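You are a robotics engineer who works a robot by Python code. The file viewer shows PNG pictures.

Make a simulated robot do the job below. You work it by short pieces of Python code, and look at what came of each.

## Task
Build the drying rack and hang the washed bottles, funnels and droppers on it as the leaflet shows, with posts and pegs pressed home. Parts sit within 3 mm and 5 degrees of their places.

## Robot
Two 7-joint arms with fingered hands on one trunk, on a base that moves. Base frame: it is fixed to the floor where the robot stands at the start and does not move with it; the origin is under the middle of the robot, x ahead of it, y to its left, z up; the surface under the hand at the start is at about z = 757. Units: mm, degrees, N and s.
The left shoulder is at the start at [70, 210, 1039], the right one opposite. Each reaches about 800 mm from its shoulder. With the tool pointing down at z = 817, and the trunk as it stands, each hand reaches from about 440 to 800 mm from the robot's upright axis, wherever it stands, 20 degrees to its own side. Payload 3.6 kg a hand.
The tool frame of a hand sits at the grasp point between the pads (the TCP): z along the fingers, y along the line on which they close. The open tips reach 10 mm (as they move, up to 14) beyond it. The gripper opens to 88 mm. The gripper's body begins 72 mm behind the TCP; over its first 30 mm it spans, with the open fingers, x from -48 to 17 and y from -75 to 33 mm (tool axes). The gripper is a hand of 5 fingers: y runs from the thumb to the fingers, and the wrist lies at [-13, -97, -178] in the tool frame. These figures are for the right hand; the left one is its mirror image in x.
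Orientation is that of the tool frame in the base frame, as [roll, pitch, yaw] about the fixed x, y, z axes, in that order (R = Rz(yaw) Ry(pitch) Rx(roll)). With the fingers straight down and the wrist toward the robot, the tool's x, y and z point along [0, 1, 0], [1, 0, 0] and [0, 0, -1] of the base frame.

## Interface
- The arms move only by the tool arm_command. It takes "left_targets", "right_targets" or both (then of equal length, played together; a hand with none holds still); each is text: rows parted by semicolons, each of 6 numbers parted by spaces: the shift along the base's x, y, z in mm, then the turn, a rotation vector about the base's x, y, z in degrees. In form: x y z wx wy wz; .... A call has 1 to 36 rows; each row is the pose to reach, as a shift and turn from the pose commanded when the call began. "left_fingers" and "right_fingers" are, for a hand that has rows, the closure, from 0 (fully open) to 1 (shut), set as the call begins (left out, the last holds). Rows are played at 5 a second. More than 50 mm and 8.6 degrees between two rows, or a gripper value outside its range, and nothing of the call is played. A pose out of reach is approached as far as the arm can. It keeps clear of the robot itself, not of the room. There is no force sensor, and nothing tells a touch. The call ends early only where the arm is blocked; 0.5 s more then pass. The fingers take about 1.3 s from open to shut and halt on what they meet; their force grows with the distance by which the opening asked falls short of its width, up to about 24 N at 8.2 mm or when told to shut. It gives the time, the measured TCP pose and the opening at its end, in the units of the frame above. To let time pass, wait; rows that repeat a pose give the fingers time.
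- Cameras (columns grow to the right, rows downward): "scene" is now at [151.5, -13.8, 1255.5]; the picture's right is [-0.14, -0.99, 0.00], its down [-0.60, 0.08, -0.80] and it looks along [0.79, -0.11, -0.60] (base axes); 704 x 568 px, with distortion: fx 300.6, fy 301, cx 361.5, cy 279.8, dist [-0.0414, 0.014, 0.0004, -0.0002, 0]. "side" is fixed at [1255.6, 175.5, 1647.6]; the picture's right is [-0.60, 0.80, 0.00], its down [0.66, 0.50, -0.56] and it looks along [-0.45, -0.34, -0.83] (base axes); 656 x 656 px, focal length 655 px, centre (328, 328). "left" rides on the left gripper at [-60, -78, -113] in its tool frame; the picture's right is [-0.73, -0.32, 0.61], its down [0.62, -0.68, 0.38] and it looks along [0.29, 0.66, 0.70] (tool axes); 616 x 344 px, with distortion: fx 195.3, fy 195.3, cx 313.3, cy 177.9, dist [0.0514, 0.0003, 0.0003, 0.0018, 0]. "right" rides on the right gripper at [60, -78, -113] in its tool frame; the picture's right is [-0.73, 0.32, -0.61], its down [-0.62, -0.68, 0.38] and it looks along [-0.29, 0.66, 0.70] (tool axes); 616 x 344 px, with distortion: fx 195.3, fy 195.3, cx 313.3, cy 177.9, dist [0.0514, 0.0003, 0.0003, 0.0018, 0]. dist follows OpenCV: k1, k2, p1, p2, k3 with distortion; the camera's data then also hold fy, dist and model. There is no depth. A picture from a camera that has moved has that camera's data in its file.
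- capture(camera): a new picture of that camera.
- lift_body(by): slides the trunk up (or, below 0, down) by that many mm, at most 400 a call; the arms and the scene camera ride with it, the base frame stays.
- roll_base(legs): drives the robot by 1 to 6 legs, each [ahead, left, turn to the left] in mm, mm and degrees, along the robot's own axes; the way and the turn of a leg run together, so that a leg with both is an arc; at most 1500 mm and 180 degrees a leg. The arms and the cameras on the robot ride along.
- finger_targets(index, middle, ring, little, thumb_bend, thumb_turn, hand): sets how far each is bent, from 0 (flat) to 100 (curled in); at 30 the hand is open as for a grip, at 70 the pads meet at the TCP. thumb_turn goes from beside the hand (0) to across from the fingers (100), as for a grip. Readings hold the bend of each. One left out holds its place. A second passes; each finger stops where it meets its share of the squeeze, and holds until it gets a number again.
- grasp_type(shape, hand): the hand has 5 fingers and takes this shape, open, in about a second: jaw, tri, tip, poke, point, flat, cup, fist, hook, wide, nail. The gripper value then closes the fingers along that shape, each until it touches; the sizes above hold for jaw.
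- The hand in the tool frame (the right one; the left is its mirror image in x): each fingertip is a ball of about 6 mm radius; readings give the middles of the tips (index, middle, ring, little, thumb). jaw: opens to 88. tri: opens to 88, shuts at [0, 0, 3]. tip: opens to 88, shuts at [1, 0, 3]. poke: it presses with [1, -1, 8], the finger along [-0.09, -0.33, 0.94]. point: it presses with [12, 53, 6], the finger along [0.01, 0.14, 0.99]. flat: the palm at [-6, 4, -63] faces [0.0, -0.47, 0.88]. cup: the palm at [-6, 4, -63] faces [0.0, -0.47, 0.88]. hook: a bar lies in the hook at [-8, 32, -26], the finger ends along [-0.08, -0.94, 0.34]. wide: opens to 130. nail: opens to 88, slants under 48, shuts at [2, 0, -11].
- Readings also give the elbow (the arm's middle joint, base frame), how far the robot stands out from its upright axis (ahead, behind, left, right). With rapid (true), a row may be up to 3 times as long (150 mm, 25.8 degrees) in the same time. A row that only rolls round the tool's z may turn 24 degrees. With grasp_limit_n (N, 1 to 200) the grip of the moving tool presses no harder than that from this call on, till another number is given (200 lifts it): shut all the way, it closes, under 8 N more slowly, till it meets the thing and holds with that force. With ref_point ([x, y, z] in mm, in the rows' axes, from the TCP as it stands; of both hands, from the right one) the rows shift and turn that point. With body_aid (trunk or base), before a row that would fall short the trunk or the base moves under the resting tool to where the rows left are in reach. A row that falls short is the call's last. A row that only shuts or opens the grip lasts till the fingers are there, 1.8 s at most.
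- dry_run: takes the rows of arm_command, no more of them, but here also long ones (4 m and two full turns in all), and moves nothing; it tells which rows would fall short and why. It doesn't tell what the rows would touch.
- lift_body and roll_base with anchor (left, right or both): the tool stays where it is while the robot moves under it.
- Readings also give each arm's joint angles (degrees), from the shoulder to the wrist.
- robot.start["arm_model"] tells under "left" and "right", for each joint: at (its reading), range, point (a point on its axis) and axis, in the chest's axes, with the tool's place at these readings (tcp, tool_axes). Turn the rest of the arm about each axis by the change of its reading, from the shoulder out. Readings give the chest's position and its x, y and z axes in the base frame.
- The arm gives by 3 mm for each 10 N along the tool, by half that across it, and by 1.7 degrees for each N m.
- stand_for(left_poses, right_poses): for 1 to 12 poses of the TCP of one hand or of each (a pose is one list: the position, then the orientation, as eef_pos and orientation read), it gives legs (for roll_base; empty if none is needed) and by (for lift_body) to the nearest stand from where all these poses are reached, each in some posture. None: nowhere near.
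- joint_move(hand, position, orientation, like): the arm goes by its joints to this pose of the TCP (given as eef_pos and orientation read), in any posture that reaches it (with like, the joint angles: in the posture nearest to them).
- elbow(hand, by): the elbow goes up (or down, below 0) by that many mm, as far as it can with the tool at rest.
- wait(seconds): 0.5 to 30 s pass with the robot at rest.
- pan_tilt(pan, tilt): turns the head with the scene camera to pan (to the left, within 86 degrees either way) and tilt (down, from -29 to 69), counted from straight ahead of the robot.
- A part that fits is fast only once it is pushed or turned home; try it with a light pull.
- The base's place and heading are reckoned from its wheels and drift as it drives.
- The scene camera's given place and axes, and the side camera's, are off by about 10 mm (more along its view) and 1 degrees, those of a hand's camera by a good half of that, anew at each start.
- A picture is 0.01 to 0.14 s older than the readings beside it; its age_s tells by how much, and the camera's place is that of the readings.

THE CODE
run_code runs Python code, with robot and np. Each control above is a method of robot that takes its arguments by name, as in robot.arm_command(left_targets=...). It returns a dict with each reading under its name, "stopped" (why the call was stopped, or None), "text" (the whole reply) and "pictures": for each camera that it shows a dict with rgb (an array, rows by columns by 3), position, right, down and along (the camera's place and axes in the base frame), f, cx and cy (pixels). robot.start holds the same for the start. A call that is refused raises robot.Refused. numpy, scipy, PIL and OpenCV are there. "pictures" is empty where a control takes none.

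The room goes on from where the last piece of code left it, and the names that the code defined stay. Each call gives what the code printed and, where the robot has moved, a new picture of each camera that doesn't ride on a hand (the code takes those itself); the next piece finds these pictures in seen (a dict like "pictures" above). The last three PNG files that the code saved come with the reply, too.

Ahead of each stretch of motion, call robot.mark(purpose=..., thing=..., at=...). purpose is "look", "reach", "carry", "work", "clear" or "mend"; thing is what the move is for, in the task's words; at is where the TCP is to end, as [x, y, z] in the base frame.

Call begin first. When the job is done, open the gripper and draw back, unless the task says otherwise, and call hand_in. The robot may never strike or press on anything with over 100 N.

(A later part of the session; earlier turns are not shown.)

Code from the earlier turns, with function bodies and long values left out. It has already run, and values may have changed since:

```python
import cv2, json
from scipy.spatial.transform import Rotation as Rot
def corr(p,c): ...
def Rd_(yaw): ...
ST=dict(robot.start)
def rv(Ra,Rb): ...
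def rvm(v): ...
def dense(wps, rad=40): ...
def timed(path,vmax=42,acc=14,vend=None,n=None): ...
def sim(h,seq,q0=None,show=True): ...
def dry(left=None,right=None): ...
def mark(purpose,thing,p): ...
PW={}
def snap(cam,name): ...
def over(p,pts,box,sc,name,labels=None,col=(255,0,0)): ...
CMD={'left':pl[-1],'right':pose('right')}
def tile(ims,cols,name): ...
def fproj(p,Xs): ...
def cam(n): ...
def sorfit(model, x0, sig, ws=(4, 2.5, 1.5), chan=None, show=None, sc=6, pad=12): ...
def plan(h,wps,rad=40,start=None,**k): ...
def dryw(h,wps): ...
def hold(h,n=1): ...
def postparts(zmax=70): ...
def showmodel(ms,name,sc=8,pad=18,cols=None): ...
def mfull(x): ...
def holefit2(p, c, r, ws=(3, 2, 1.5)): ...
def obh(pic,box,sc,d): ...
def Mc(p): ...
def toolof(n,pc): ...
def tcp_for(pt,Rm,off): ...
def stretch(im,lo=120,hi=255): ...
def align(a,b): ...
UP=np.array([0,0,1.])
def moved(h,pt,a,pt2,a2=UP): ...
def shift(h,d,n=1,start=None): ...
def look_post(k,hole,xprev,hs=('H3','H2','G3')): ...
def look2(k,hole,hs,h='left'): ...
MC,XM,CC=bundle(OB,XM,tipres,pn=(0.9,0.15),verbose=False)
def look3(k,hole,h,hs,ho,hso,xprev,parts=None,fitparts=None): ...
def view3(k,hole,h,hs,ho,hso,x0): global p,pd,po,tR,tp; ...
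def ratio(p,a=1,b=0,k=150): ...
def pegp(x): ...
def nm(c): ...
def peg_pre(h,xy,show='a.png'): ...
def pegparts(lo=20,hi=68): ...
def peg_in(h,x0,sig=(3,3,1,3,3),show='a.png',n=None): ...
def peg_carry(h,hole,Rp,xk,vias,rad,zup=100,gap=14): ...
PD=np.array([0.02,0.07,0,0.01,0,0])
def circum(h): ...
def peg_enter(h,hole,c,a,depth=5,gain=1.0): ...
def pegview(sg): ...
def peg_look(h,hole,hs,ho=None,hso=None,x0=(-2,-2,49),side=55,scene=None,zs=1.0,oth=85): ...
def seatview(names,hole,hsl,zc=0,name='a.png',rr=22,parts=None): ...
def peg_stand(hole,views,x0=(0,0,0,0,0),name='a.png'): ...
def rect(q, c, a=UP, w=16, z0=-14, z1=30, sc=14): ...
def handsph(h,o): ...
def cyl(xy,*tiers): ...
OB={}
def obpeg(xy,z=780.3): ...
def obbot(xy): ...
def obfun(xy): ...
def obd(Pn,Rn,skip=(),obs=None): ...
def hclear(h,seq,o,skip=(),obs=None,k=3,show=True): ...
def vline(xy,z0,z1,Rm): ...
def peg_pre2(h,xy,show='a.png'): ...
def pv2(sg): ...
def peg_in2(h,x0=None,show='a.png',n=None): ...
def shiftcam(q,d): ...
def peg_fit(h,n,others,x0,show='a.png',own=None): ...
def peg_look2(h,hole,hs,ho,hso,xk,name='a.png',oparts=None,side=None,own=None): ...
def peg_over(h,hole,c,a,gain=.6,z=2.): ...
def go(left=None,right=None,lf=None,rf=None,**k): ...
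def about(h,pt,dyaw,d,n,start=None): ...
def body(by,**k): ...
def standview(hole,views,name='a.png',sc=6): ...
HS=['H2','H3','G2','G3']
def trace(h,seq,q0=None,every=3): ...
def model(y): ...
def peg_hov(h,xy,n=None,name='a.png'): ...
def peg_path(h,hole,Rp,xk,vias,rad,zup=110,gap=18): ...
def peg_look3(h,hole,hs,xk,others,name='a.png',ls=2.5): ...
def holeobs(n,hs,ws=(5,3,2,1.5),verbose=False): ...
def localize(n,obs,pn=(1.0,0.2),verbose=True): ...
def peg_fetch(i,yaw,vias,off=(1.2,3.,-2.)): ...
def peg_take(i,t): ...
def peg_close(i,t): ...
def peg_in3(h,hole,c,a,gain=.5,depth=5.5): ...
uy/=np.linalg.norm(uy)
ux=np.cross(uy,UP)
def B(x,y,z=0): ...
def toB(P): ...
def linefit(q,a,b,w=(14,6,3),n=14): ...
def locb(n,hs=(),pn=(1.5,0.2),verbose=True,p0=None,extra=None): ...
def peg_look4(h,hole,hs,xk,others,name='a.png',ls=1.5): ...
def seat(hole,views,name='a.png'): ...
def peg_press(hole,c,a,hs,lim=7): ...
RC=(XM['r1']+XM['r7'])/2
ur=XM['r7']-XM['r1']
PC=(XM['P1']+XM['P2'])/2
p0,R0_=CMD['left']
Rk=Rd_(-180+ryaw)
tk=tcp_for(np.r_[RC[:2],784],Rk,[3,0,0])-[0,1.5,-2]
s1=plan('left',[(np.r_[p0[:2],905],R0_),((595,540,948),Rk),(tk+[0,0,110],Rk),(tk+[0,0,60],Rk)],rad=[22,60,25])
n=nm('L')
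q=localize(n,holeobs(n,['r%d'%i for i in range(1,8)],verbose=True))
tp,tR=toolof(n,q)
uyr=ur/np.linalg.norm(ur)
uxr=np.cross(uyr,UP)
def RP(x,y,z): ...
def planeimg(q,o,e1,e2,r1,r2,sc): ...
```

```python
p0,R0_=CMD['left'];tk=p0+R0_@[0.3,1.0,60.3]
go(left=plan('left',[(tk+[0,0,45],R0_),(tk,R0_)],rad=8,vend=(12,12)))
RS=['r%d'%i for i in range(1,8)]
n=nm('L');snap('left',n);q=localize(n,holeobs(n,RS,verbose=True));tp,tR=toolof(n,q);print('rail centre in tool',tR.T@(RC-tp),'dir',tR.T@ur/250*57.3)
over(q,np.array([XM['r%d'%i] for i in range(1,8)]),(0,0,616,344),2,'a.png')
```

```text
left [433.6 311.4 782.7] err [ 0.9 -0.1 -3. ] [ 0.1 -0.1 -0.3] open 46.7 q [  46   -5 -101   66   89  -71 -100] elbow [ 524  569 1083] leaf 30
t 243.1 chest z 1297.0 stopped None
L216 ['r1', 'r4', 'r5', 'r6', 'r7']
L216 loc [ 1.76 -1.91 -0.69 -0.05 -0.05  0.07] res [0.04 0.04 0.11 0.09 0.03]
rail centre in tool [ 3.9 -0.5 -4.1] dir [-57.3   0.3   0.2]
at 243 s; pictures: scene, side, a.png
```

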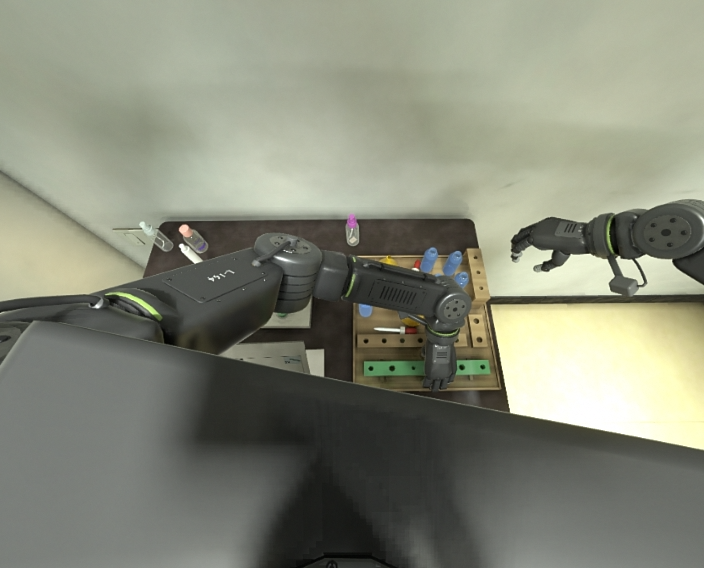

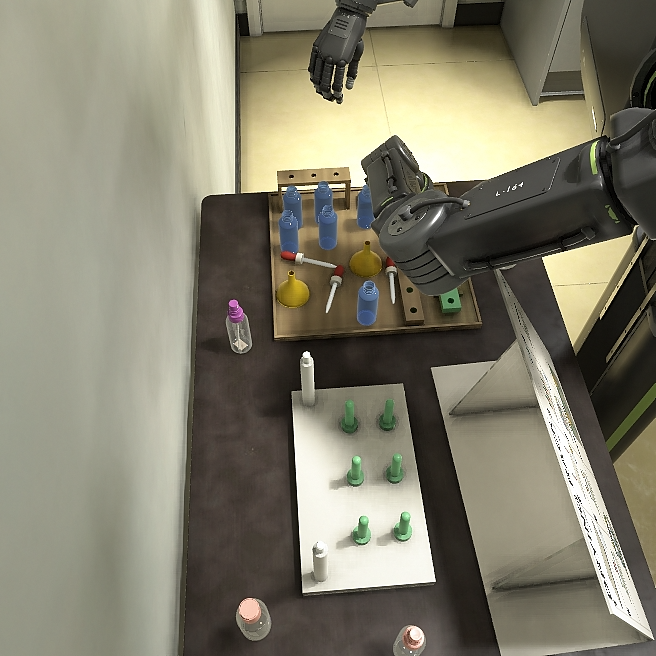

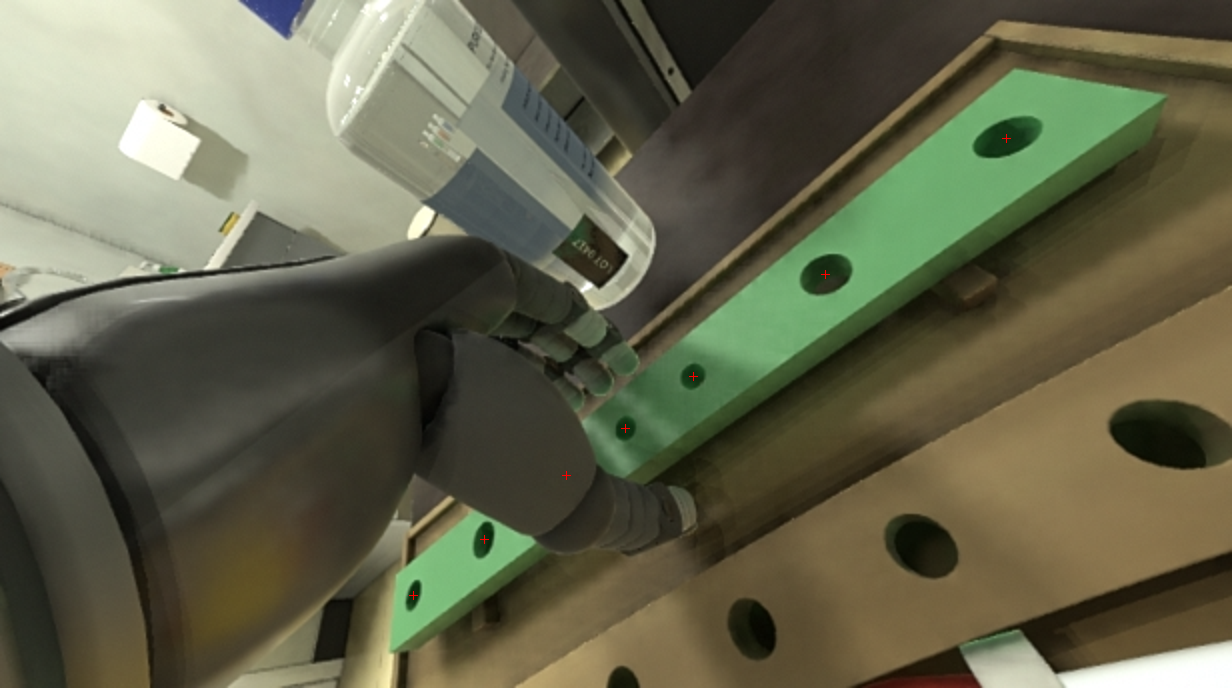

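```python
s=shift('left',[0,0,1.5],1);go(left=s*6,lf=1,grasp_limit_n=14);print(ST['left_fingertips'])
RY=dict(zip(RS,(-125,-78,-30,0,30,78,125)))
def railfit(n,q,c0,R0r,use=('r1','r2','r4','r5','r6','r7'),sig=(3,3,3,4,2,2)):
    # rail frame: x across, y along (r1 -> r7), z up; origin: middle of the top face
    c,Rr=np.array(c0,float),R0r.copy();x=np.zeros(6)
    def pr(x): return c0+R0r@x[:3],R0r@rvm(x[3:6])
    def model(x):
        c,Rr=pr(x);return [(q,c+Rr[:,1]*RY[k],Rr[:,2],[('c',0,{125:5.6,78:6.6}.get(abs(RY[k]),4.4),0,337.5,16)]) for k in use]
    x,_=sorfit(model,x,sig,ws=(6,4,2.5,1.5));showmodel(model(x),'b.png',sc=8,pad=8,cols=6);return pr(x)
RR0=np.c_[uxr,uyr,UP]
n=nm('L');snap('left',n);q2=cam(n);tp,tR=q2['tool']
c,Rr=railfit(n,q2,tp+tR@[3.9,-0.5,-3],RR0,use=('r1','r2','r5','r6','r7'));railT=(tR.T@(c-tp),tR.T@Rr);print('rail in tool',railT[0],'rot vs table',rv(RR0,Rr))
over(q2,np.array([c+Rr[:,1]*y for y in RY.values()]),(0,0,616,344),2,'a.png')
```

```text
left [433.1 311.8 784.6] err [ 0.4  0.4 -2.6] [ 0.1 -0.1 -0.3] open 22.9 q [  46   -5 -101   66   89  -71  -99] elbow [ 526  569 1086] leaf 31
t 244.7 chest z 1297.0 stopped None
[[-4.9, 18.2, 2.9], [8.9, 18.1, 2.4], [22.9, 17.0, -0.5], [35.9, 13.6, -11.4], [-0.6, -20.0, 2.1]]
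fit [ 1.21  2.95 -0.93  0.05 -0.12  2.45] +- [0.05 0.06 0.05 0.04 0.59 0.04] med res 0.08 inl 1.00
rail in tool [ 0.9 -1.7 -2.1] rot vs table [ 0.1 -0.1  2.5]
at 246 s; pictures: scene, side, a.png
```

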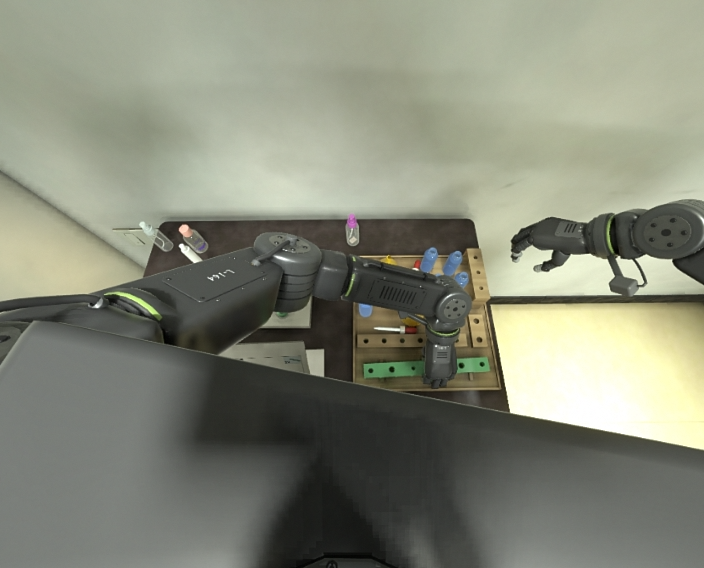

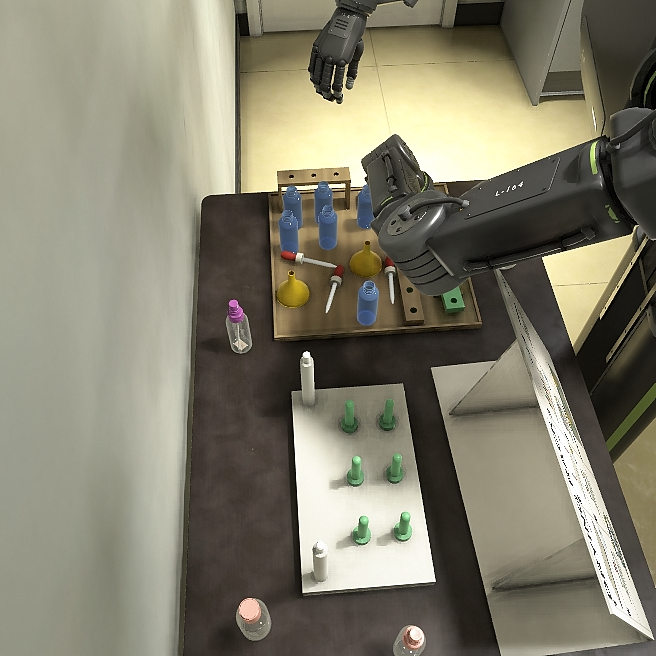

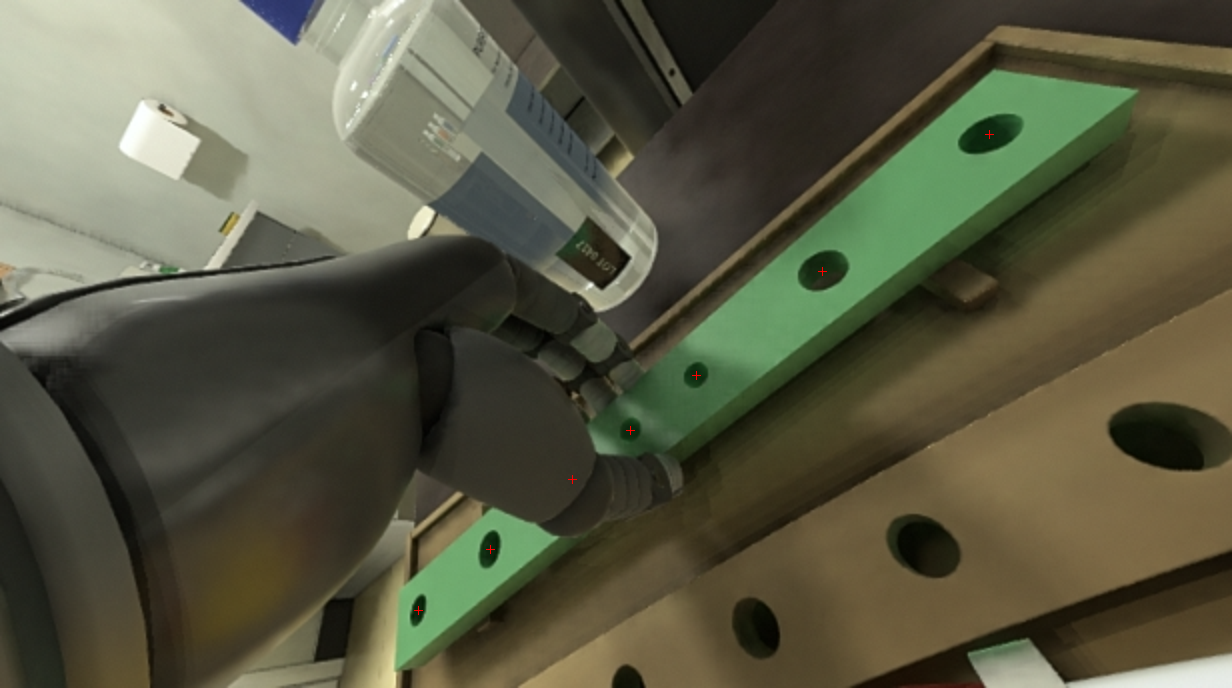

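```python
OB.pop('rail',None)
p0,R0_=CMD['left']
RT=np.c_[-ux,-uy,UP]   # rail turned end for end
def rail_tool(c,Rr): Rt=Rr@railT[1].T;return c-Rt@railT[0],Rt
hv=rail_tool(np.r_[PC[:2],950],RT);hv=(hv[0]-[0,1.3,-2.3],hv[1])
s=[(p0+[0,0,2],R0_),(p0+[0,0,7],R0_),(p0+[0,0,17],R0_)]
s+=plan('left',[(p0+[0,0,150],R0_),((600,420,965),Rd_(-170)),((640,570,968),Rd_(-90)),(hv[0]+[0,0,18],hv[1]),hv],start=s[-1],rad=[40,80,80,12])
print(len(s));trace('left',s,every=4);sim('left',s);hclear('left',s,30)
S=handsph('right',27);pr_,Rr_=CMD['right'];Pr=pr_+S[:,:3]@Rr_.T;best={}
for p,Rm in s[3:]:
    Pn=np.array([p+Rm@(railT[0]+railT[1]@[x,y,-6]) for y in np.linspace(-134,134,15) for x in(-9,9)])
    for d,k in obd(Pn,np.full(len(Pn),8.)): best[k]=min(best.get(k,1e9),d)
    best['righthand']=min(best.get('righthand',1e9),(np.linalg.norm(Pn[:,None]-Pr[None],axis=2)-S[:,3]-8).min())
print(sorted((round(d),k) for k,d in best.items())[:9]);dry(left=s[:36])
```

```text
37
[433. 311. 789.] True [  46.   -5. -101.   67.   89.  -71.  -99.] [ 526.  568. 1084.] 33
[433. 311. 837.] True [ 51.  -2. -99.  77.  90. -74. -91.] [ 546.  579. 1100.] 58
[491. 350. 947.] True [ 63.  10. -91.  95.  99. -81. -84.] [ 596.  634. 1156.] 131
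[604. 440. 965.] True [ 69.  29. -90.  93. 108. -79. -90.] [ 606.  734. 1197.] 160
[619. 493. 966.] True [ 66.  46. -88. 104. 106. -64. -72.] [ 573.  817. 1205.] 156
[633. 546. 968.] True [ 64.  61. -88. 114.  99. -50. -51.] [ 526.  881. 1222.] 146
[646. 597. 968.] True [ 62.  73. -89. 121.  83. -37. -21.] [ 478.  922. 1243.] 150
[657. 646. 968.] True [ 58.  81. -88. 126.  54. -34.  22.] [ 441.  943. 1259.] 144
[669. 696. 968.] True [ 53.  86. -86. 129.  32. -43.  61.] [ 422.  952. 1269.] 129
[675. 725. 950.] True [ 51.  85. -86. 128.  23. -51.  80.] [ 424.  950. 1263.] 116
left n 37 fails [] clear arm/hand/water/wall [ 33. 115.  27.  97.] q [ 51.  85. -86. 128.  23. -51.  80.] elbow [ 424.  950. 1263.]
left clear holder:21 water:34 P1:44
[(25, 'P1'), (25, 'P2'), (38, 'holder'), (60, 'water'), (69, 'd1'), (75, 'righthand'), (78, 'leaf'), (79, 'b1'), (80, 'wall')]
DRY: every row is in reach
at 249 s; pictures: scene, side
```

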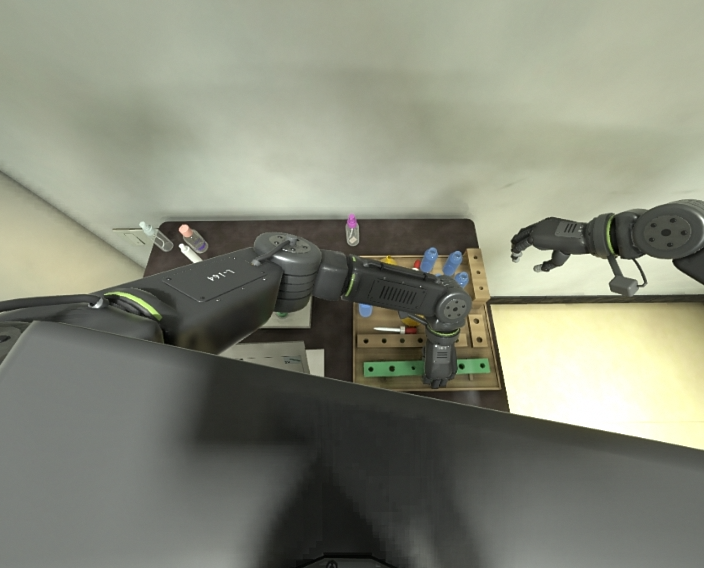

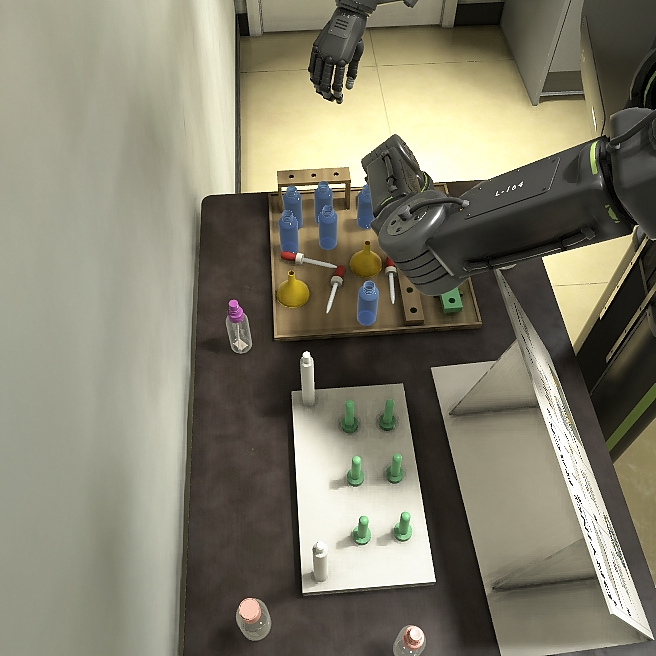

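```python
mark('carry','rail',np.r_[PC[:2],910])
go(left=[(p0+[0,0,z],R0_) for z in(2,7,17,28,35)]);print(ST['left_fingertips'])
def rail_in(use=('r1','r2','r5','r6','r7'),loc=False):
    global railT
    n=nm('L');snap('left',n);q=locb(n) if loc else cam(n);tp,tR=toolof(n,q)
    c,Rr=railfit(n,q,tp+tR@railT[0],tR@railT[1],use=use);old=railT;railT=(tR.T@(c-tp),tR.T@Rr);print('rail in tool',railT[0],'turned by (tool axes)',rv(old[1],railT[1]),'tilt',Rr[:2,2]*57.3)
    over(q,np.array([c+Rr[:,1]*y for y in RY.values()]),(0,0,616,344),2,'a.png');return n,q,c,Rr
_=rail_in()
```

```text
left [434.4 312.3 820.4] err [ 1.7  0.8 -1.8] [ 0.1 -0.1 -0.2] open 22.5 q [ 49  -3 -99  74  89 -74 -94] elbow [ 539  577 1093] leaf 49
t 250.1 chest z 1297.0 stopped None
[[-5.2, 18.5, 4.0], [8.9, 18.1, 2.4], [22.9, 17.0, -0.5], [35.9, 13.6, -11.4], [-1.2, -18.5, 3.8]]
fit [ 0.13 -2.01 -1.6  -0.55 -0.52  0.82] +- [0.05 0.06 0.05 0.04 0.59 0.04] med res 0.08 inl 0.99
rail in tool [ 2.9 -1.9 -0.5] turned by (tool axes) [ 0.5  0.5 -0.8] tilt [-0.7  0.5]
at 251 s; pictures: scene, side, a.png
```

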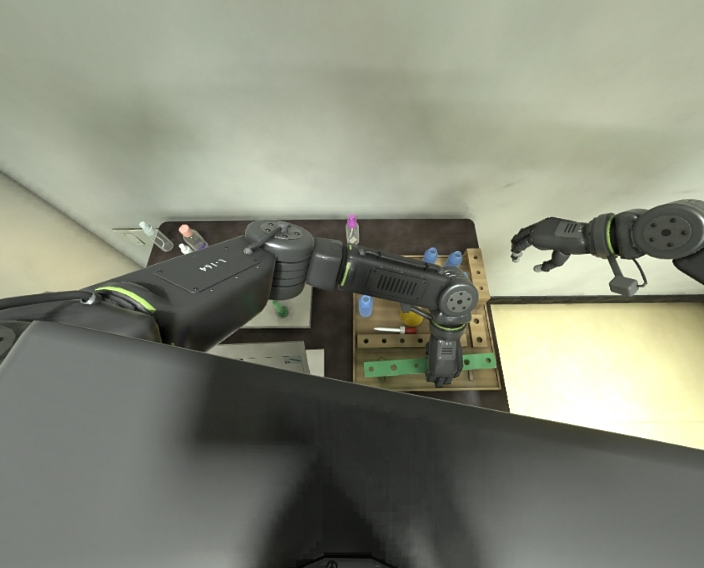

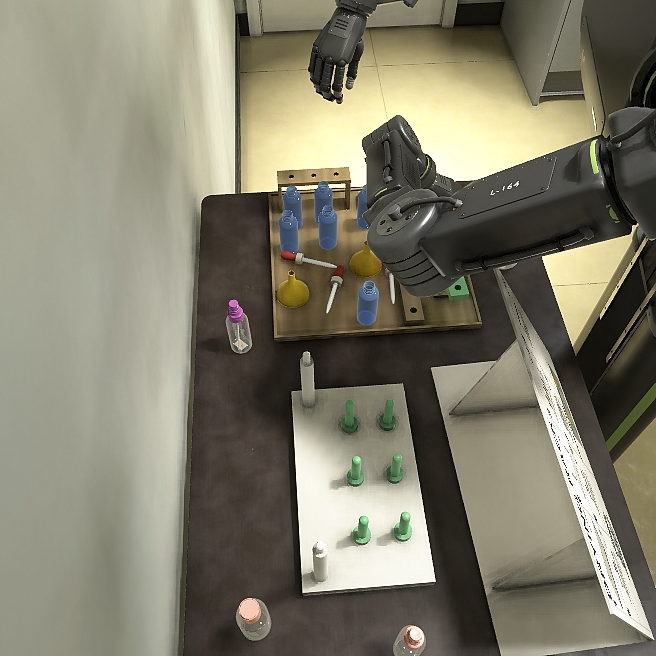

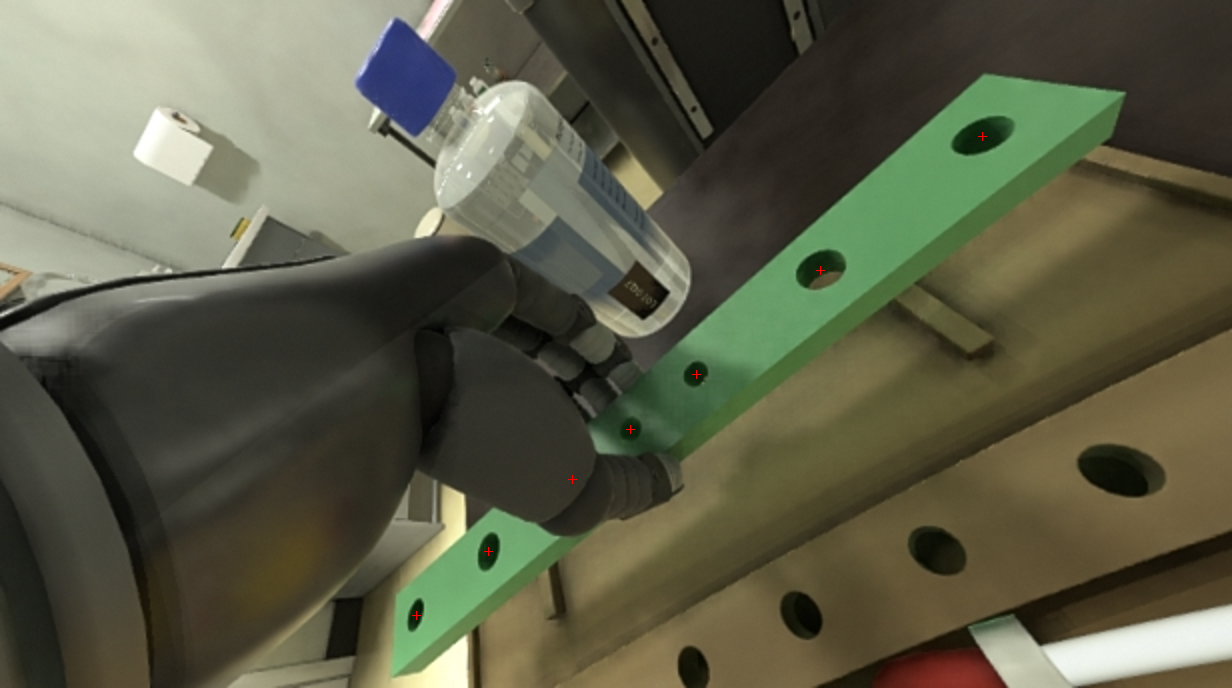

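```python
CT={}
for h in('left','right'):
    Ts=[];Rs=[]
    for k,p in PW.items():
        if p.get('cam')==h and 'tool' in p:
            q=cam(k);tp,tR=p['tool'];M=np.array([q['right'],q['down'],q['along']]);Ts.append(tR.T@(q['position']-tp));Rs.append(M@tR)
    CT[h]=(np.median(Ts,0),Rot.from_matrix(np.array(Rs)).mean().as_matrix());print(h,len(Ts),CT[h][0],np.std(Ts,0))
def toolof(n,pc):
    t,MR=CT[PW[n]['cam']];M=np.array([pc['right'],pc['down'],pc['along']]);tR=M.T@MR;return pc['position']-tR@t,tR
_=rail_in()
p0,R0_=CMD['left']
hv=rail_tool(np.r_[PC[:2],936],RT);hv=(hv[0]-[0,1.3,-2.3],hv[1])
s=plan('left',[(p0+[0,0,115],R0_),((600,420,965),Rd_(-170)),((640,570,968),Rd_(-90)),(hv[0]+[0,0,30],hv[1]),hv],rad=[40,80,80,15],vend=(10,6))
print(len(s));sim('left',s);dry(left=s)
go(left=s,lf=1,grasp_limit_n=18)
n,q,c,Rr=rail_in(loc=True)
```

```text
left 108 [ -53.7  -73.  -107. ] [0.8 0.9 0.8]
right 66 [  55.9  -74.2 -109. ] [1.  1.  0.9]
fit [-0.68  0.96  1.66 -0.01 -0.15  0.3 ] +- [0.05 0.06 0.05 0.04 0.59 0.04] med res 0.09 inl 0.99
rail in tool [ 2.  -1.2 -2.1] turned by (tool axes) [ 0.2  0.  -0.3] tilt [-0.9  0.4]
33
left n 33 fails [] clear arm/hand/water/wall [ 55. 114.  27.  96.] q [ 49.  84. -88. 126.  19. -48.  82.] elbow [ 427.  949. 1258.]
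DRY: every row is in reach
left [674.3 725.7 932.7] err [-0.3  1.9 -3.5] [ 0.2  0.2 -0.3] open 22.0 q [  61   84 -100  126   18  -48   83] elbow [ 432  948 1263] leaf 103
t 258.7 chest z 1296.0 stopped None
L220 loc [-0.98 -0.4   0.35 -0.04  0.1   0.03] edges [ 0 39 10  5] holes [] res 0.03
fit [ 0.38 -0.43 -0.06 -0.39  0.61 -1.43] +- [0.05 0.06 0.05 0.04 0.6  0.04] med res 0.09 inl 1.00
rail in tool [ 2.4 -1.6 -2.1] turned by (tool axes) [-0.6  0.4  1.4] tilt [-0.5 -0.7]
at 259 s; pictures: scene, side, a.png
```

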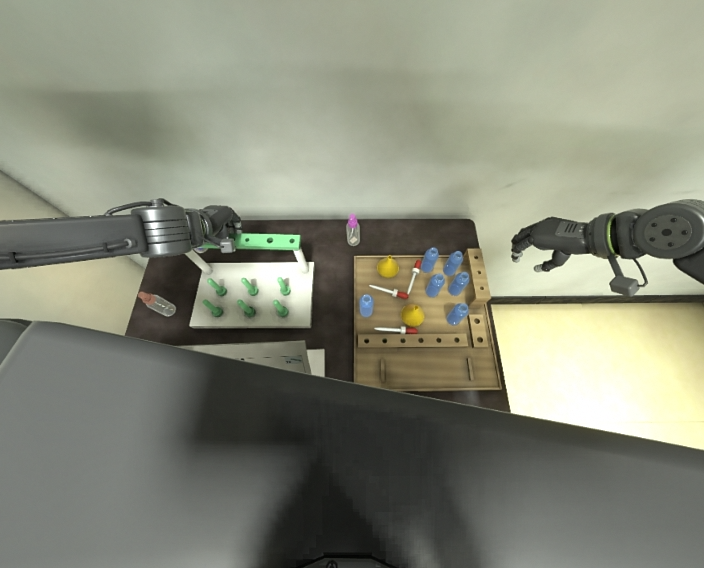

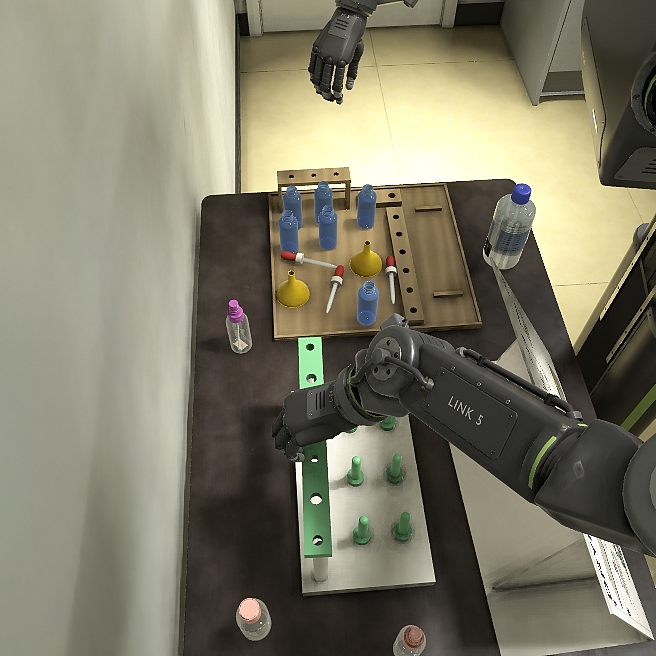

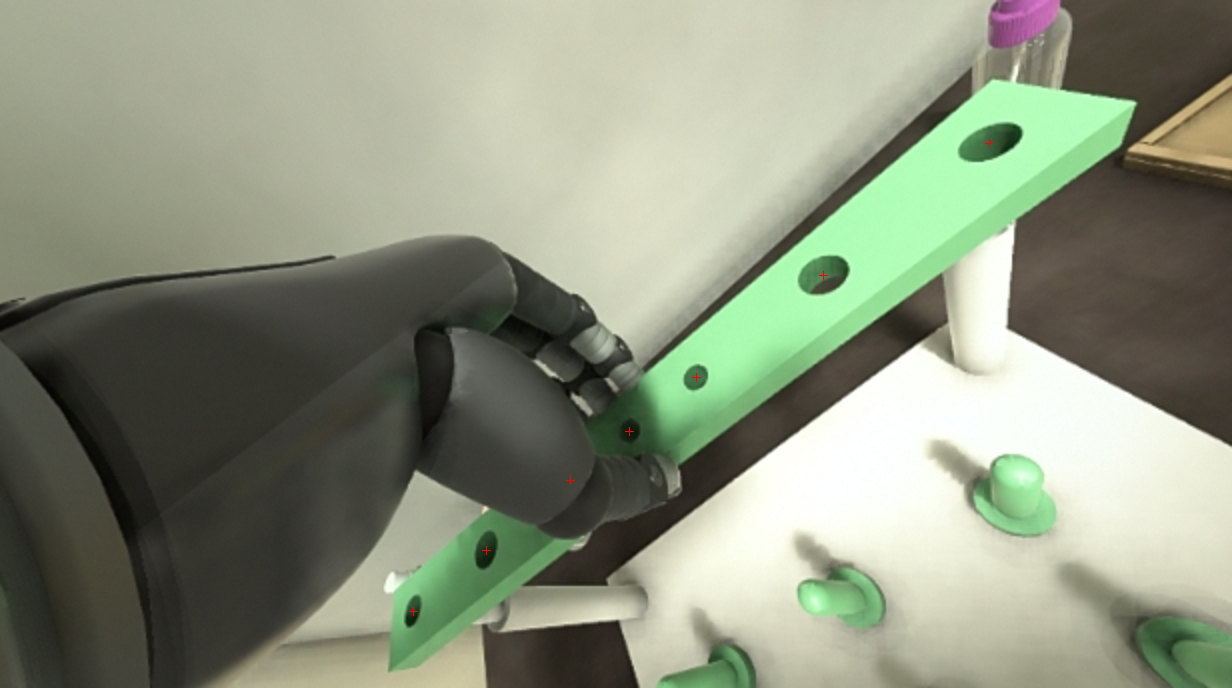

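```python
print('rail ends',c+Rr[:,1]*125-XM['P1'],c-Rr[:,1]*125-XM['P2'])
nL,qL=n,q
ds=[k for k in PW if k[0]=='D'];print(ds[-8:]);print([k for k in PW if k[0]=='L'][-30:])
cands=['L220','L137','L114','L186','L198','L153']
Q={k:locb(k,[h for h in HS] if k in('L137','L114') else [],verbose=False) for k in cands}
for P in('P1','P2'):
    ims=[]
    for k in cands:
        v=XM[P]+[0,0,100]-Q[k]['position']
        if v@Q[k]['along']<0.4*np.linalg.norm(v): continue
        im=rect(Q[k],XM[P],z0=-15,z1=150,sc=5,w=22)
        for u in(-9,9):
            for z in range(10,120,10): cv2.circle(im,(int((22+u)*5),(150-z)*5),1,(255,0,0),-1)
        for u in(-5,5):
            for z in range(124,134,4): cv2.circle(im,(int((22+u)*5),(150-z)*5),1,(255,0,0),-1)
        cv2.putText(im,k,(120,15),0,.5,(255,0,255),1);ims.append(im)
    tile(ims,len(ims),'a.png' if P=='P1' else 'b.png')
```

```text
rail ends [ -4.4   1.2 153.1] [  3.1   1.2 156.1]
['D124', 'D129', 'D132', 'D135', 'D138', 'D146', 'D149', 'D214']
['L172', 'L173', 'L174', 'L176', 'L178', 'L180', 'L182', 'L184', 'L185', 'L186', 'L188', 'L190', 'L192', 'L194', 'L196', 'L197', 'L198', 'L200', 'L202', 'L204', 'L206', 'L208', 'L210', 'L212', 'L215', 'L216', 'L217', 'L218', 'L219', 'L220']
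elev 67.4 az 136 d 281
elev 43.8 az 107 d 438
elev 45.6 az 107 d 452
elev 27.4 az 118 d 322
elev 33.1 az 122 d 272
elev 24.5 az 122 d 356
elev 53.7 az -113 d 322
elev 71.2 az 149 d 320
elev 72.3 az 149 d 339
elev 47.9 az 179 d 200
elev 40.8 az 171 d 226
at 259 s; pictures: a.png, b.png
```

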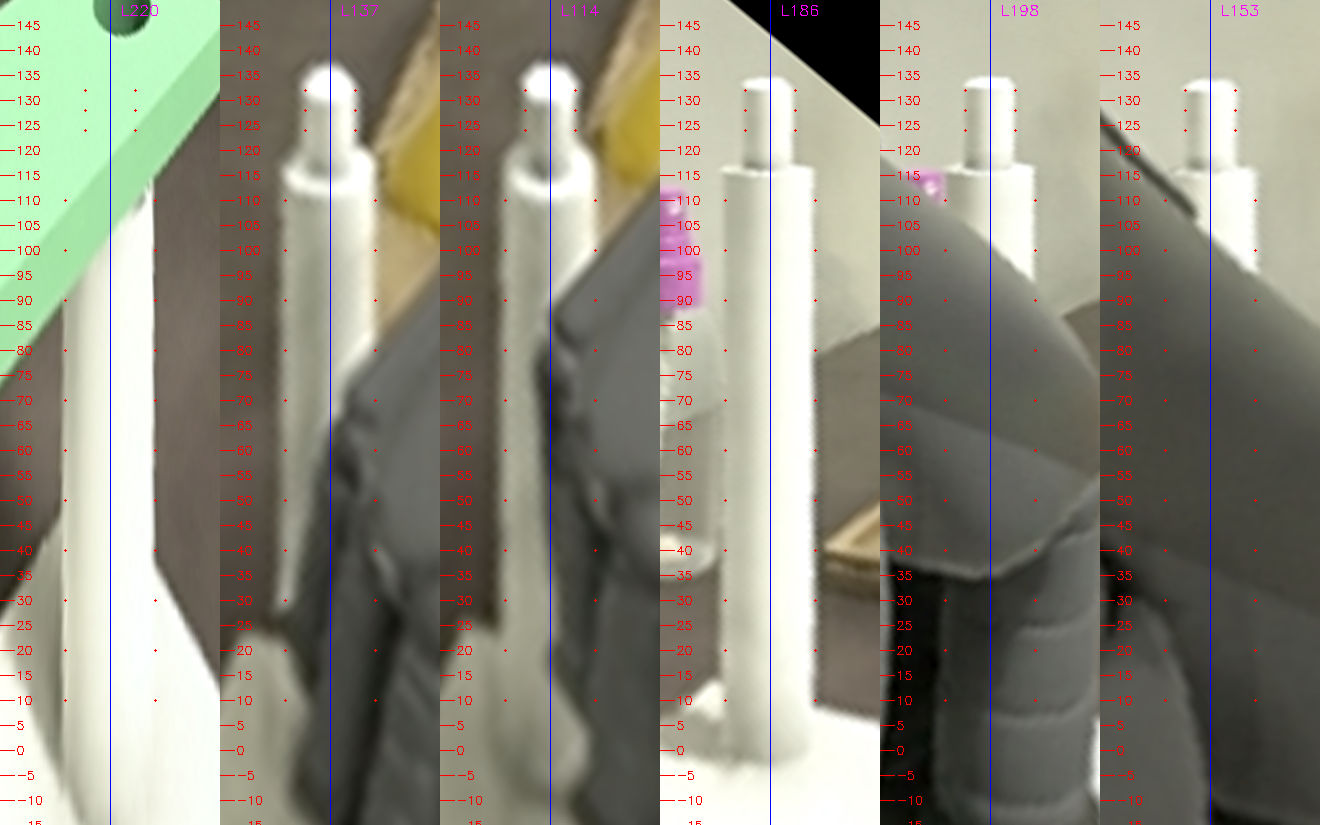

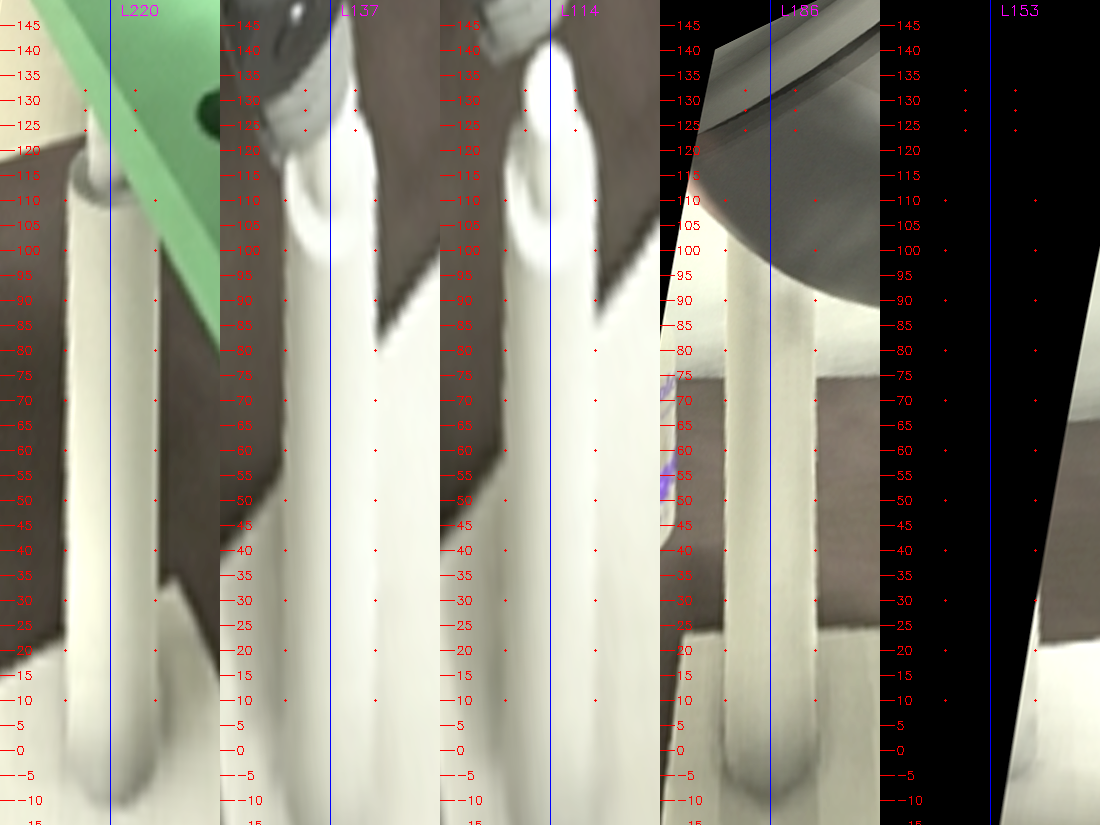

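```python
T1=XM['P1']+[0.35,0.2,0];T2=XM['P2']+[0.4,-0.2,0];T1[2]=T2[2]=914.3
def rail_goal(z1,z2,e1=(0,0),e2=(0,0)):
    # z1,z2: height of the underside above the pin tops at each end
    a=T1+[e1[0],e1[1],z1];b=T2+[e2[0],e2[1],z2];y=(a-b)/np.linalg.norm(a-b);x=np.cross(y,UP);x/=np.linalg.norm(x);z=np.cross(x,y);return (a+b)/2+12*z,np.c_[x,y,z]
def rail_move(c,Rr,g,n=3,gain=1.):
    dR=rvm(rv(Rr,g[1])*gain);t=(c+(g[0]-c)*gain+dR@(CMD['left'][0]-c),dR@CMD['left'][1]);return timed(dense([CMD['left'],t]),n=n)
def rail_look():
    n,q,c,Rr=rail_in(loc=True);e1=c+Rr@[0,125,-12]-T1;e2=c+Rr@[0,-125,-12]-T2;print('ends: P1',e1,'P2',e2);return c,Rr,e1,e2
mark('work','rail',np.r_[PC[:2],906])
go(left=rail_move(c,Rr,rail_goal(2.2,6.5)))
c,Rr,e1,e2=rail_look()
```

```text
left [675.3 723.3 930.2] err [-0.5  0.9 -1.6] [-0.  -0.1 -0.1] open 22.0 q [  64   82 -105  126   17  -49   87] elbow [ 437  946 1262] leaf 103
t 259.7 chest z 1299.0 stopped None
L221 loc [-0.63  0.37  1.11 -0.03  0.08 -0.07] edges [ 0 39 10  5] holes [] res 0.03
fit [-0.    0.01 -0.   -0.01 -0.02  0.01] +- [0.05 0.06 0.05 0.04 0.6  0.03] med res 0.08 inl 1.00
rail in tool [ 2.4 -1.6 -2.1] turned by (tool axes) [ 0.  0. -0.] tilt [-0.3 -0.7]
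ends: P1 [ 0.3 -0.4  3.2] P2 [-0.3  0.1  6.1]
at 260 s; pictures: scene, side, a.png
```

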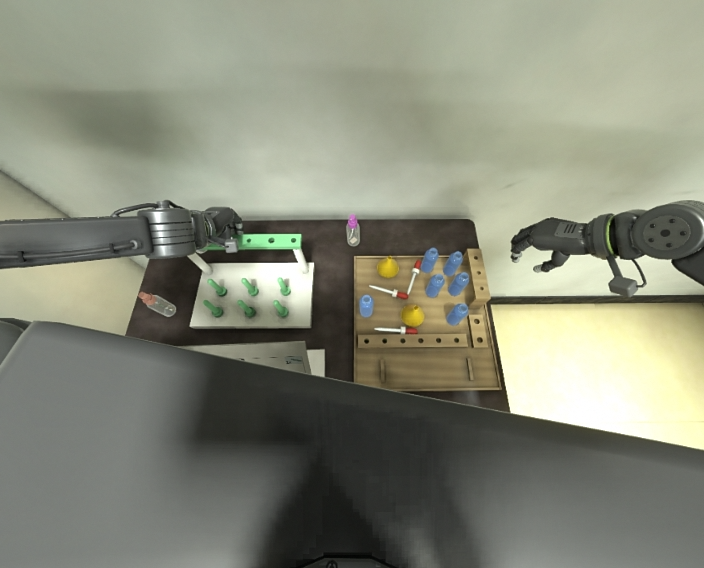

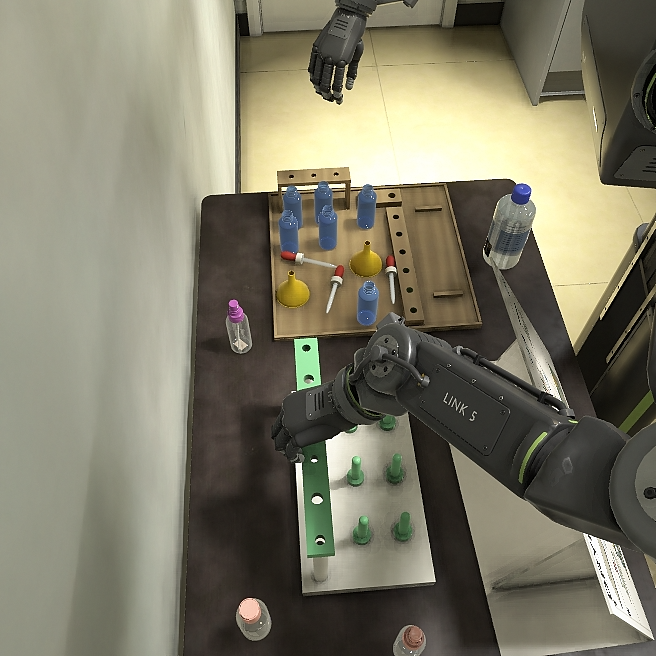

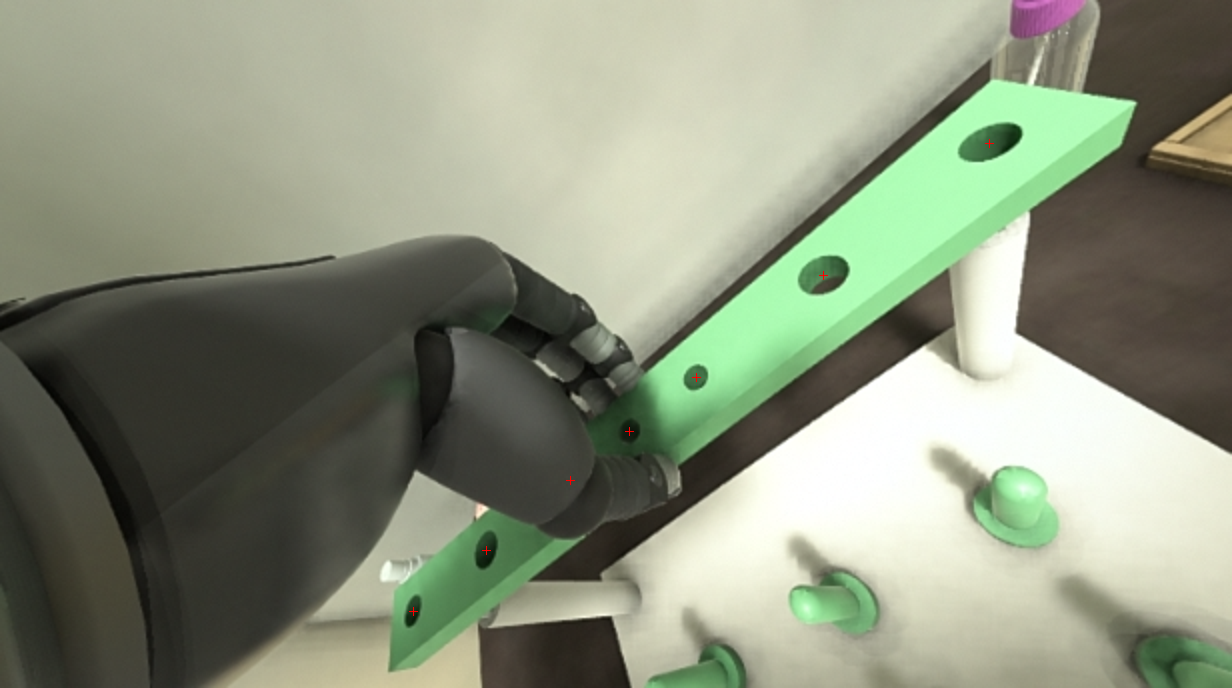

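```python
q=locb('L221');ims=[]
for P,T in(('P1',T1),('P2',T2)):
    im=rect(q,np.r_[T[:2],780.3],z0=50,z1=150,sc=8,w=18)
    for u in(-9,9):
        for z in range(55,116,5): cv2.circle(im,(int((18+u)*8),(150-z)*8),1,(255,0,0),-1)
    ims.append(im)
nd=nm('D');snap('side',nd);qd=locb(nd,p0=corr(cam(nd),PD))
for e,T,y in((e1,T1,125),(e2,T2,-125)):
    cc=c+Rr@[0,y,0];uv,x,rs,dr=holefit2(qd,cc,5.6,(2,1.5));print('side cam hole - hand cam hole',x-cc,rs,dr)
ns_=nm('S');snap('scene',ns_);qs_=locb(ns_);cc=c+Rr@[0,125,0];uv,x,rs,dr=holefit2(qs_,cc,5.6,(2,1.5));print('scene',x-cc,rs,dr)
tile(ims,2,'a.png')
```

```text
L221 loc [-0.63  0.37  1.11 -0.03  0.08 -0.07] edges [ 0 39 10  5] holes [] res 0.03
elev 67.9 az 136 d 276
elev 53.0 az -112 d 320
D222 loc [-0.29 -0.7  -1.07 -0.12 -0.   -0.07] edges [34 25  0  0] holes [] res 0.11
side cam hole - hand cam hole [-0.3 -2.   0. ] 0.04065900142059291 -0.324934847156735
side cam hole - hand cam hole [0.  0.4 0. ] 0.22919511828006867 -1.4625071894614492
S223 loc [-0.18 -0.23 -0.11 -0.    0.01  0.09] edges [ 0 37  0 21] holes [] res 0.08
scene [0.6 0.5 0. ] 0.04627461106263722 -0.2130709983504071
at 260 s; pictures: a.png
```

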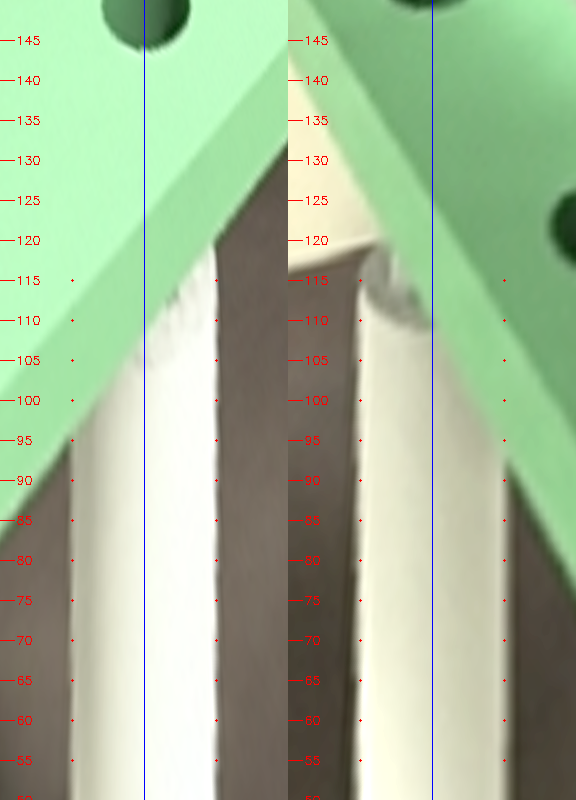

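```python
go(left=shift('left',[0,0,-11],6))
c,Rr,e1,e2=rail_look()
```

```text
left [675.8 723.2 919. ] err [-0.   0.8 -1.8] [-0.  -0.1 -0. ] open 22.0 q [  63   81 -105  124   15  -48   88] elbow [ 442  945 1256] leaf 98
t 261.2 chest z 1299.0 stopped None
L224 loc [-0.15  0.98  0.95  0.05  0.04  0.  ] edges [ 0 39  9  5] holes [] res 0.03
fit [ 0.01 -0.02 -0.01  0.02  0.39 -0.05] +- [0.05 0.06 0.05 0.04 0.6  0.03] med res 0.09 inl 1.00
rail in tool [ 2.4 -1.6 -2. ] turned by (tool axes) [-0.4 -0.   0.1] tilt [-0.7 -0.6]
ends: P1 [ 1.2 -0.4 -7.7] P2 [ 0.4  0.1 -5. ]
at 261 s; pictures: scene, side, a.png
```

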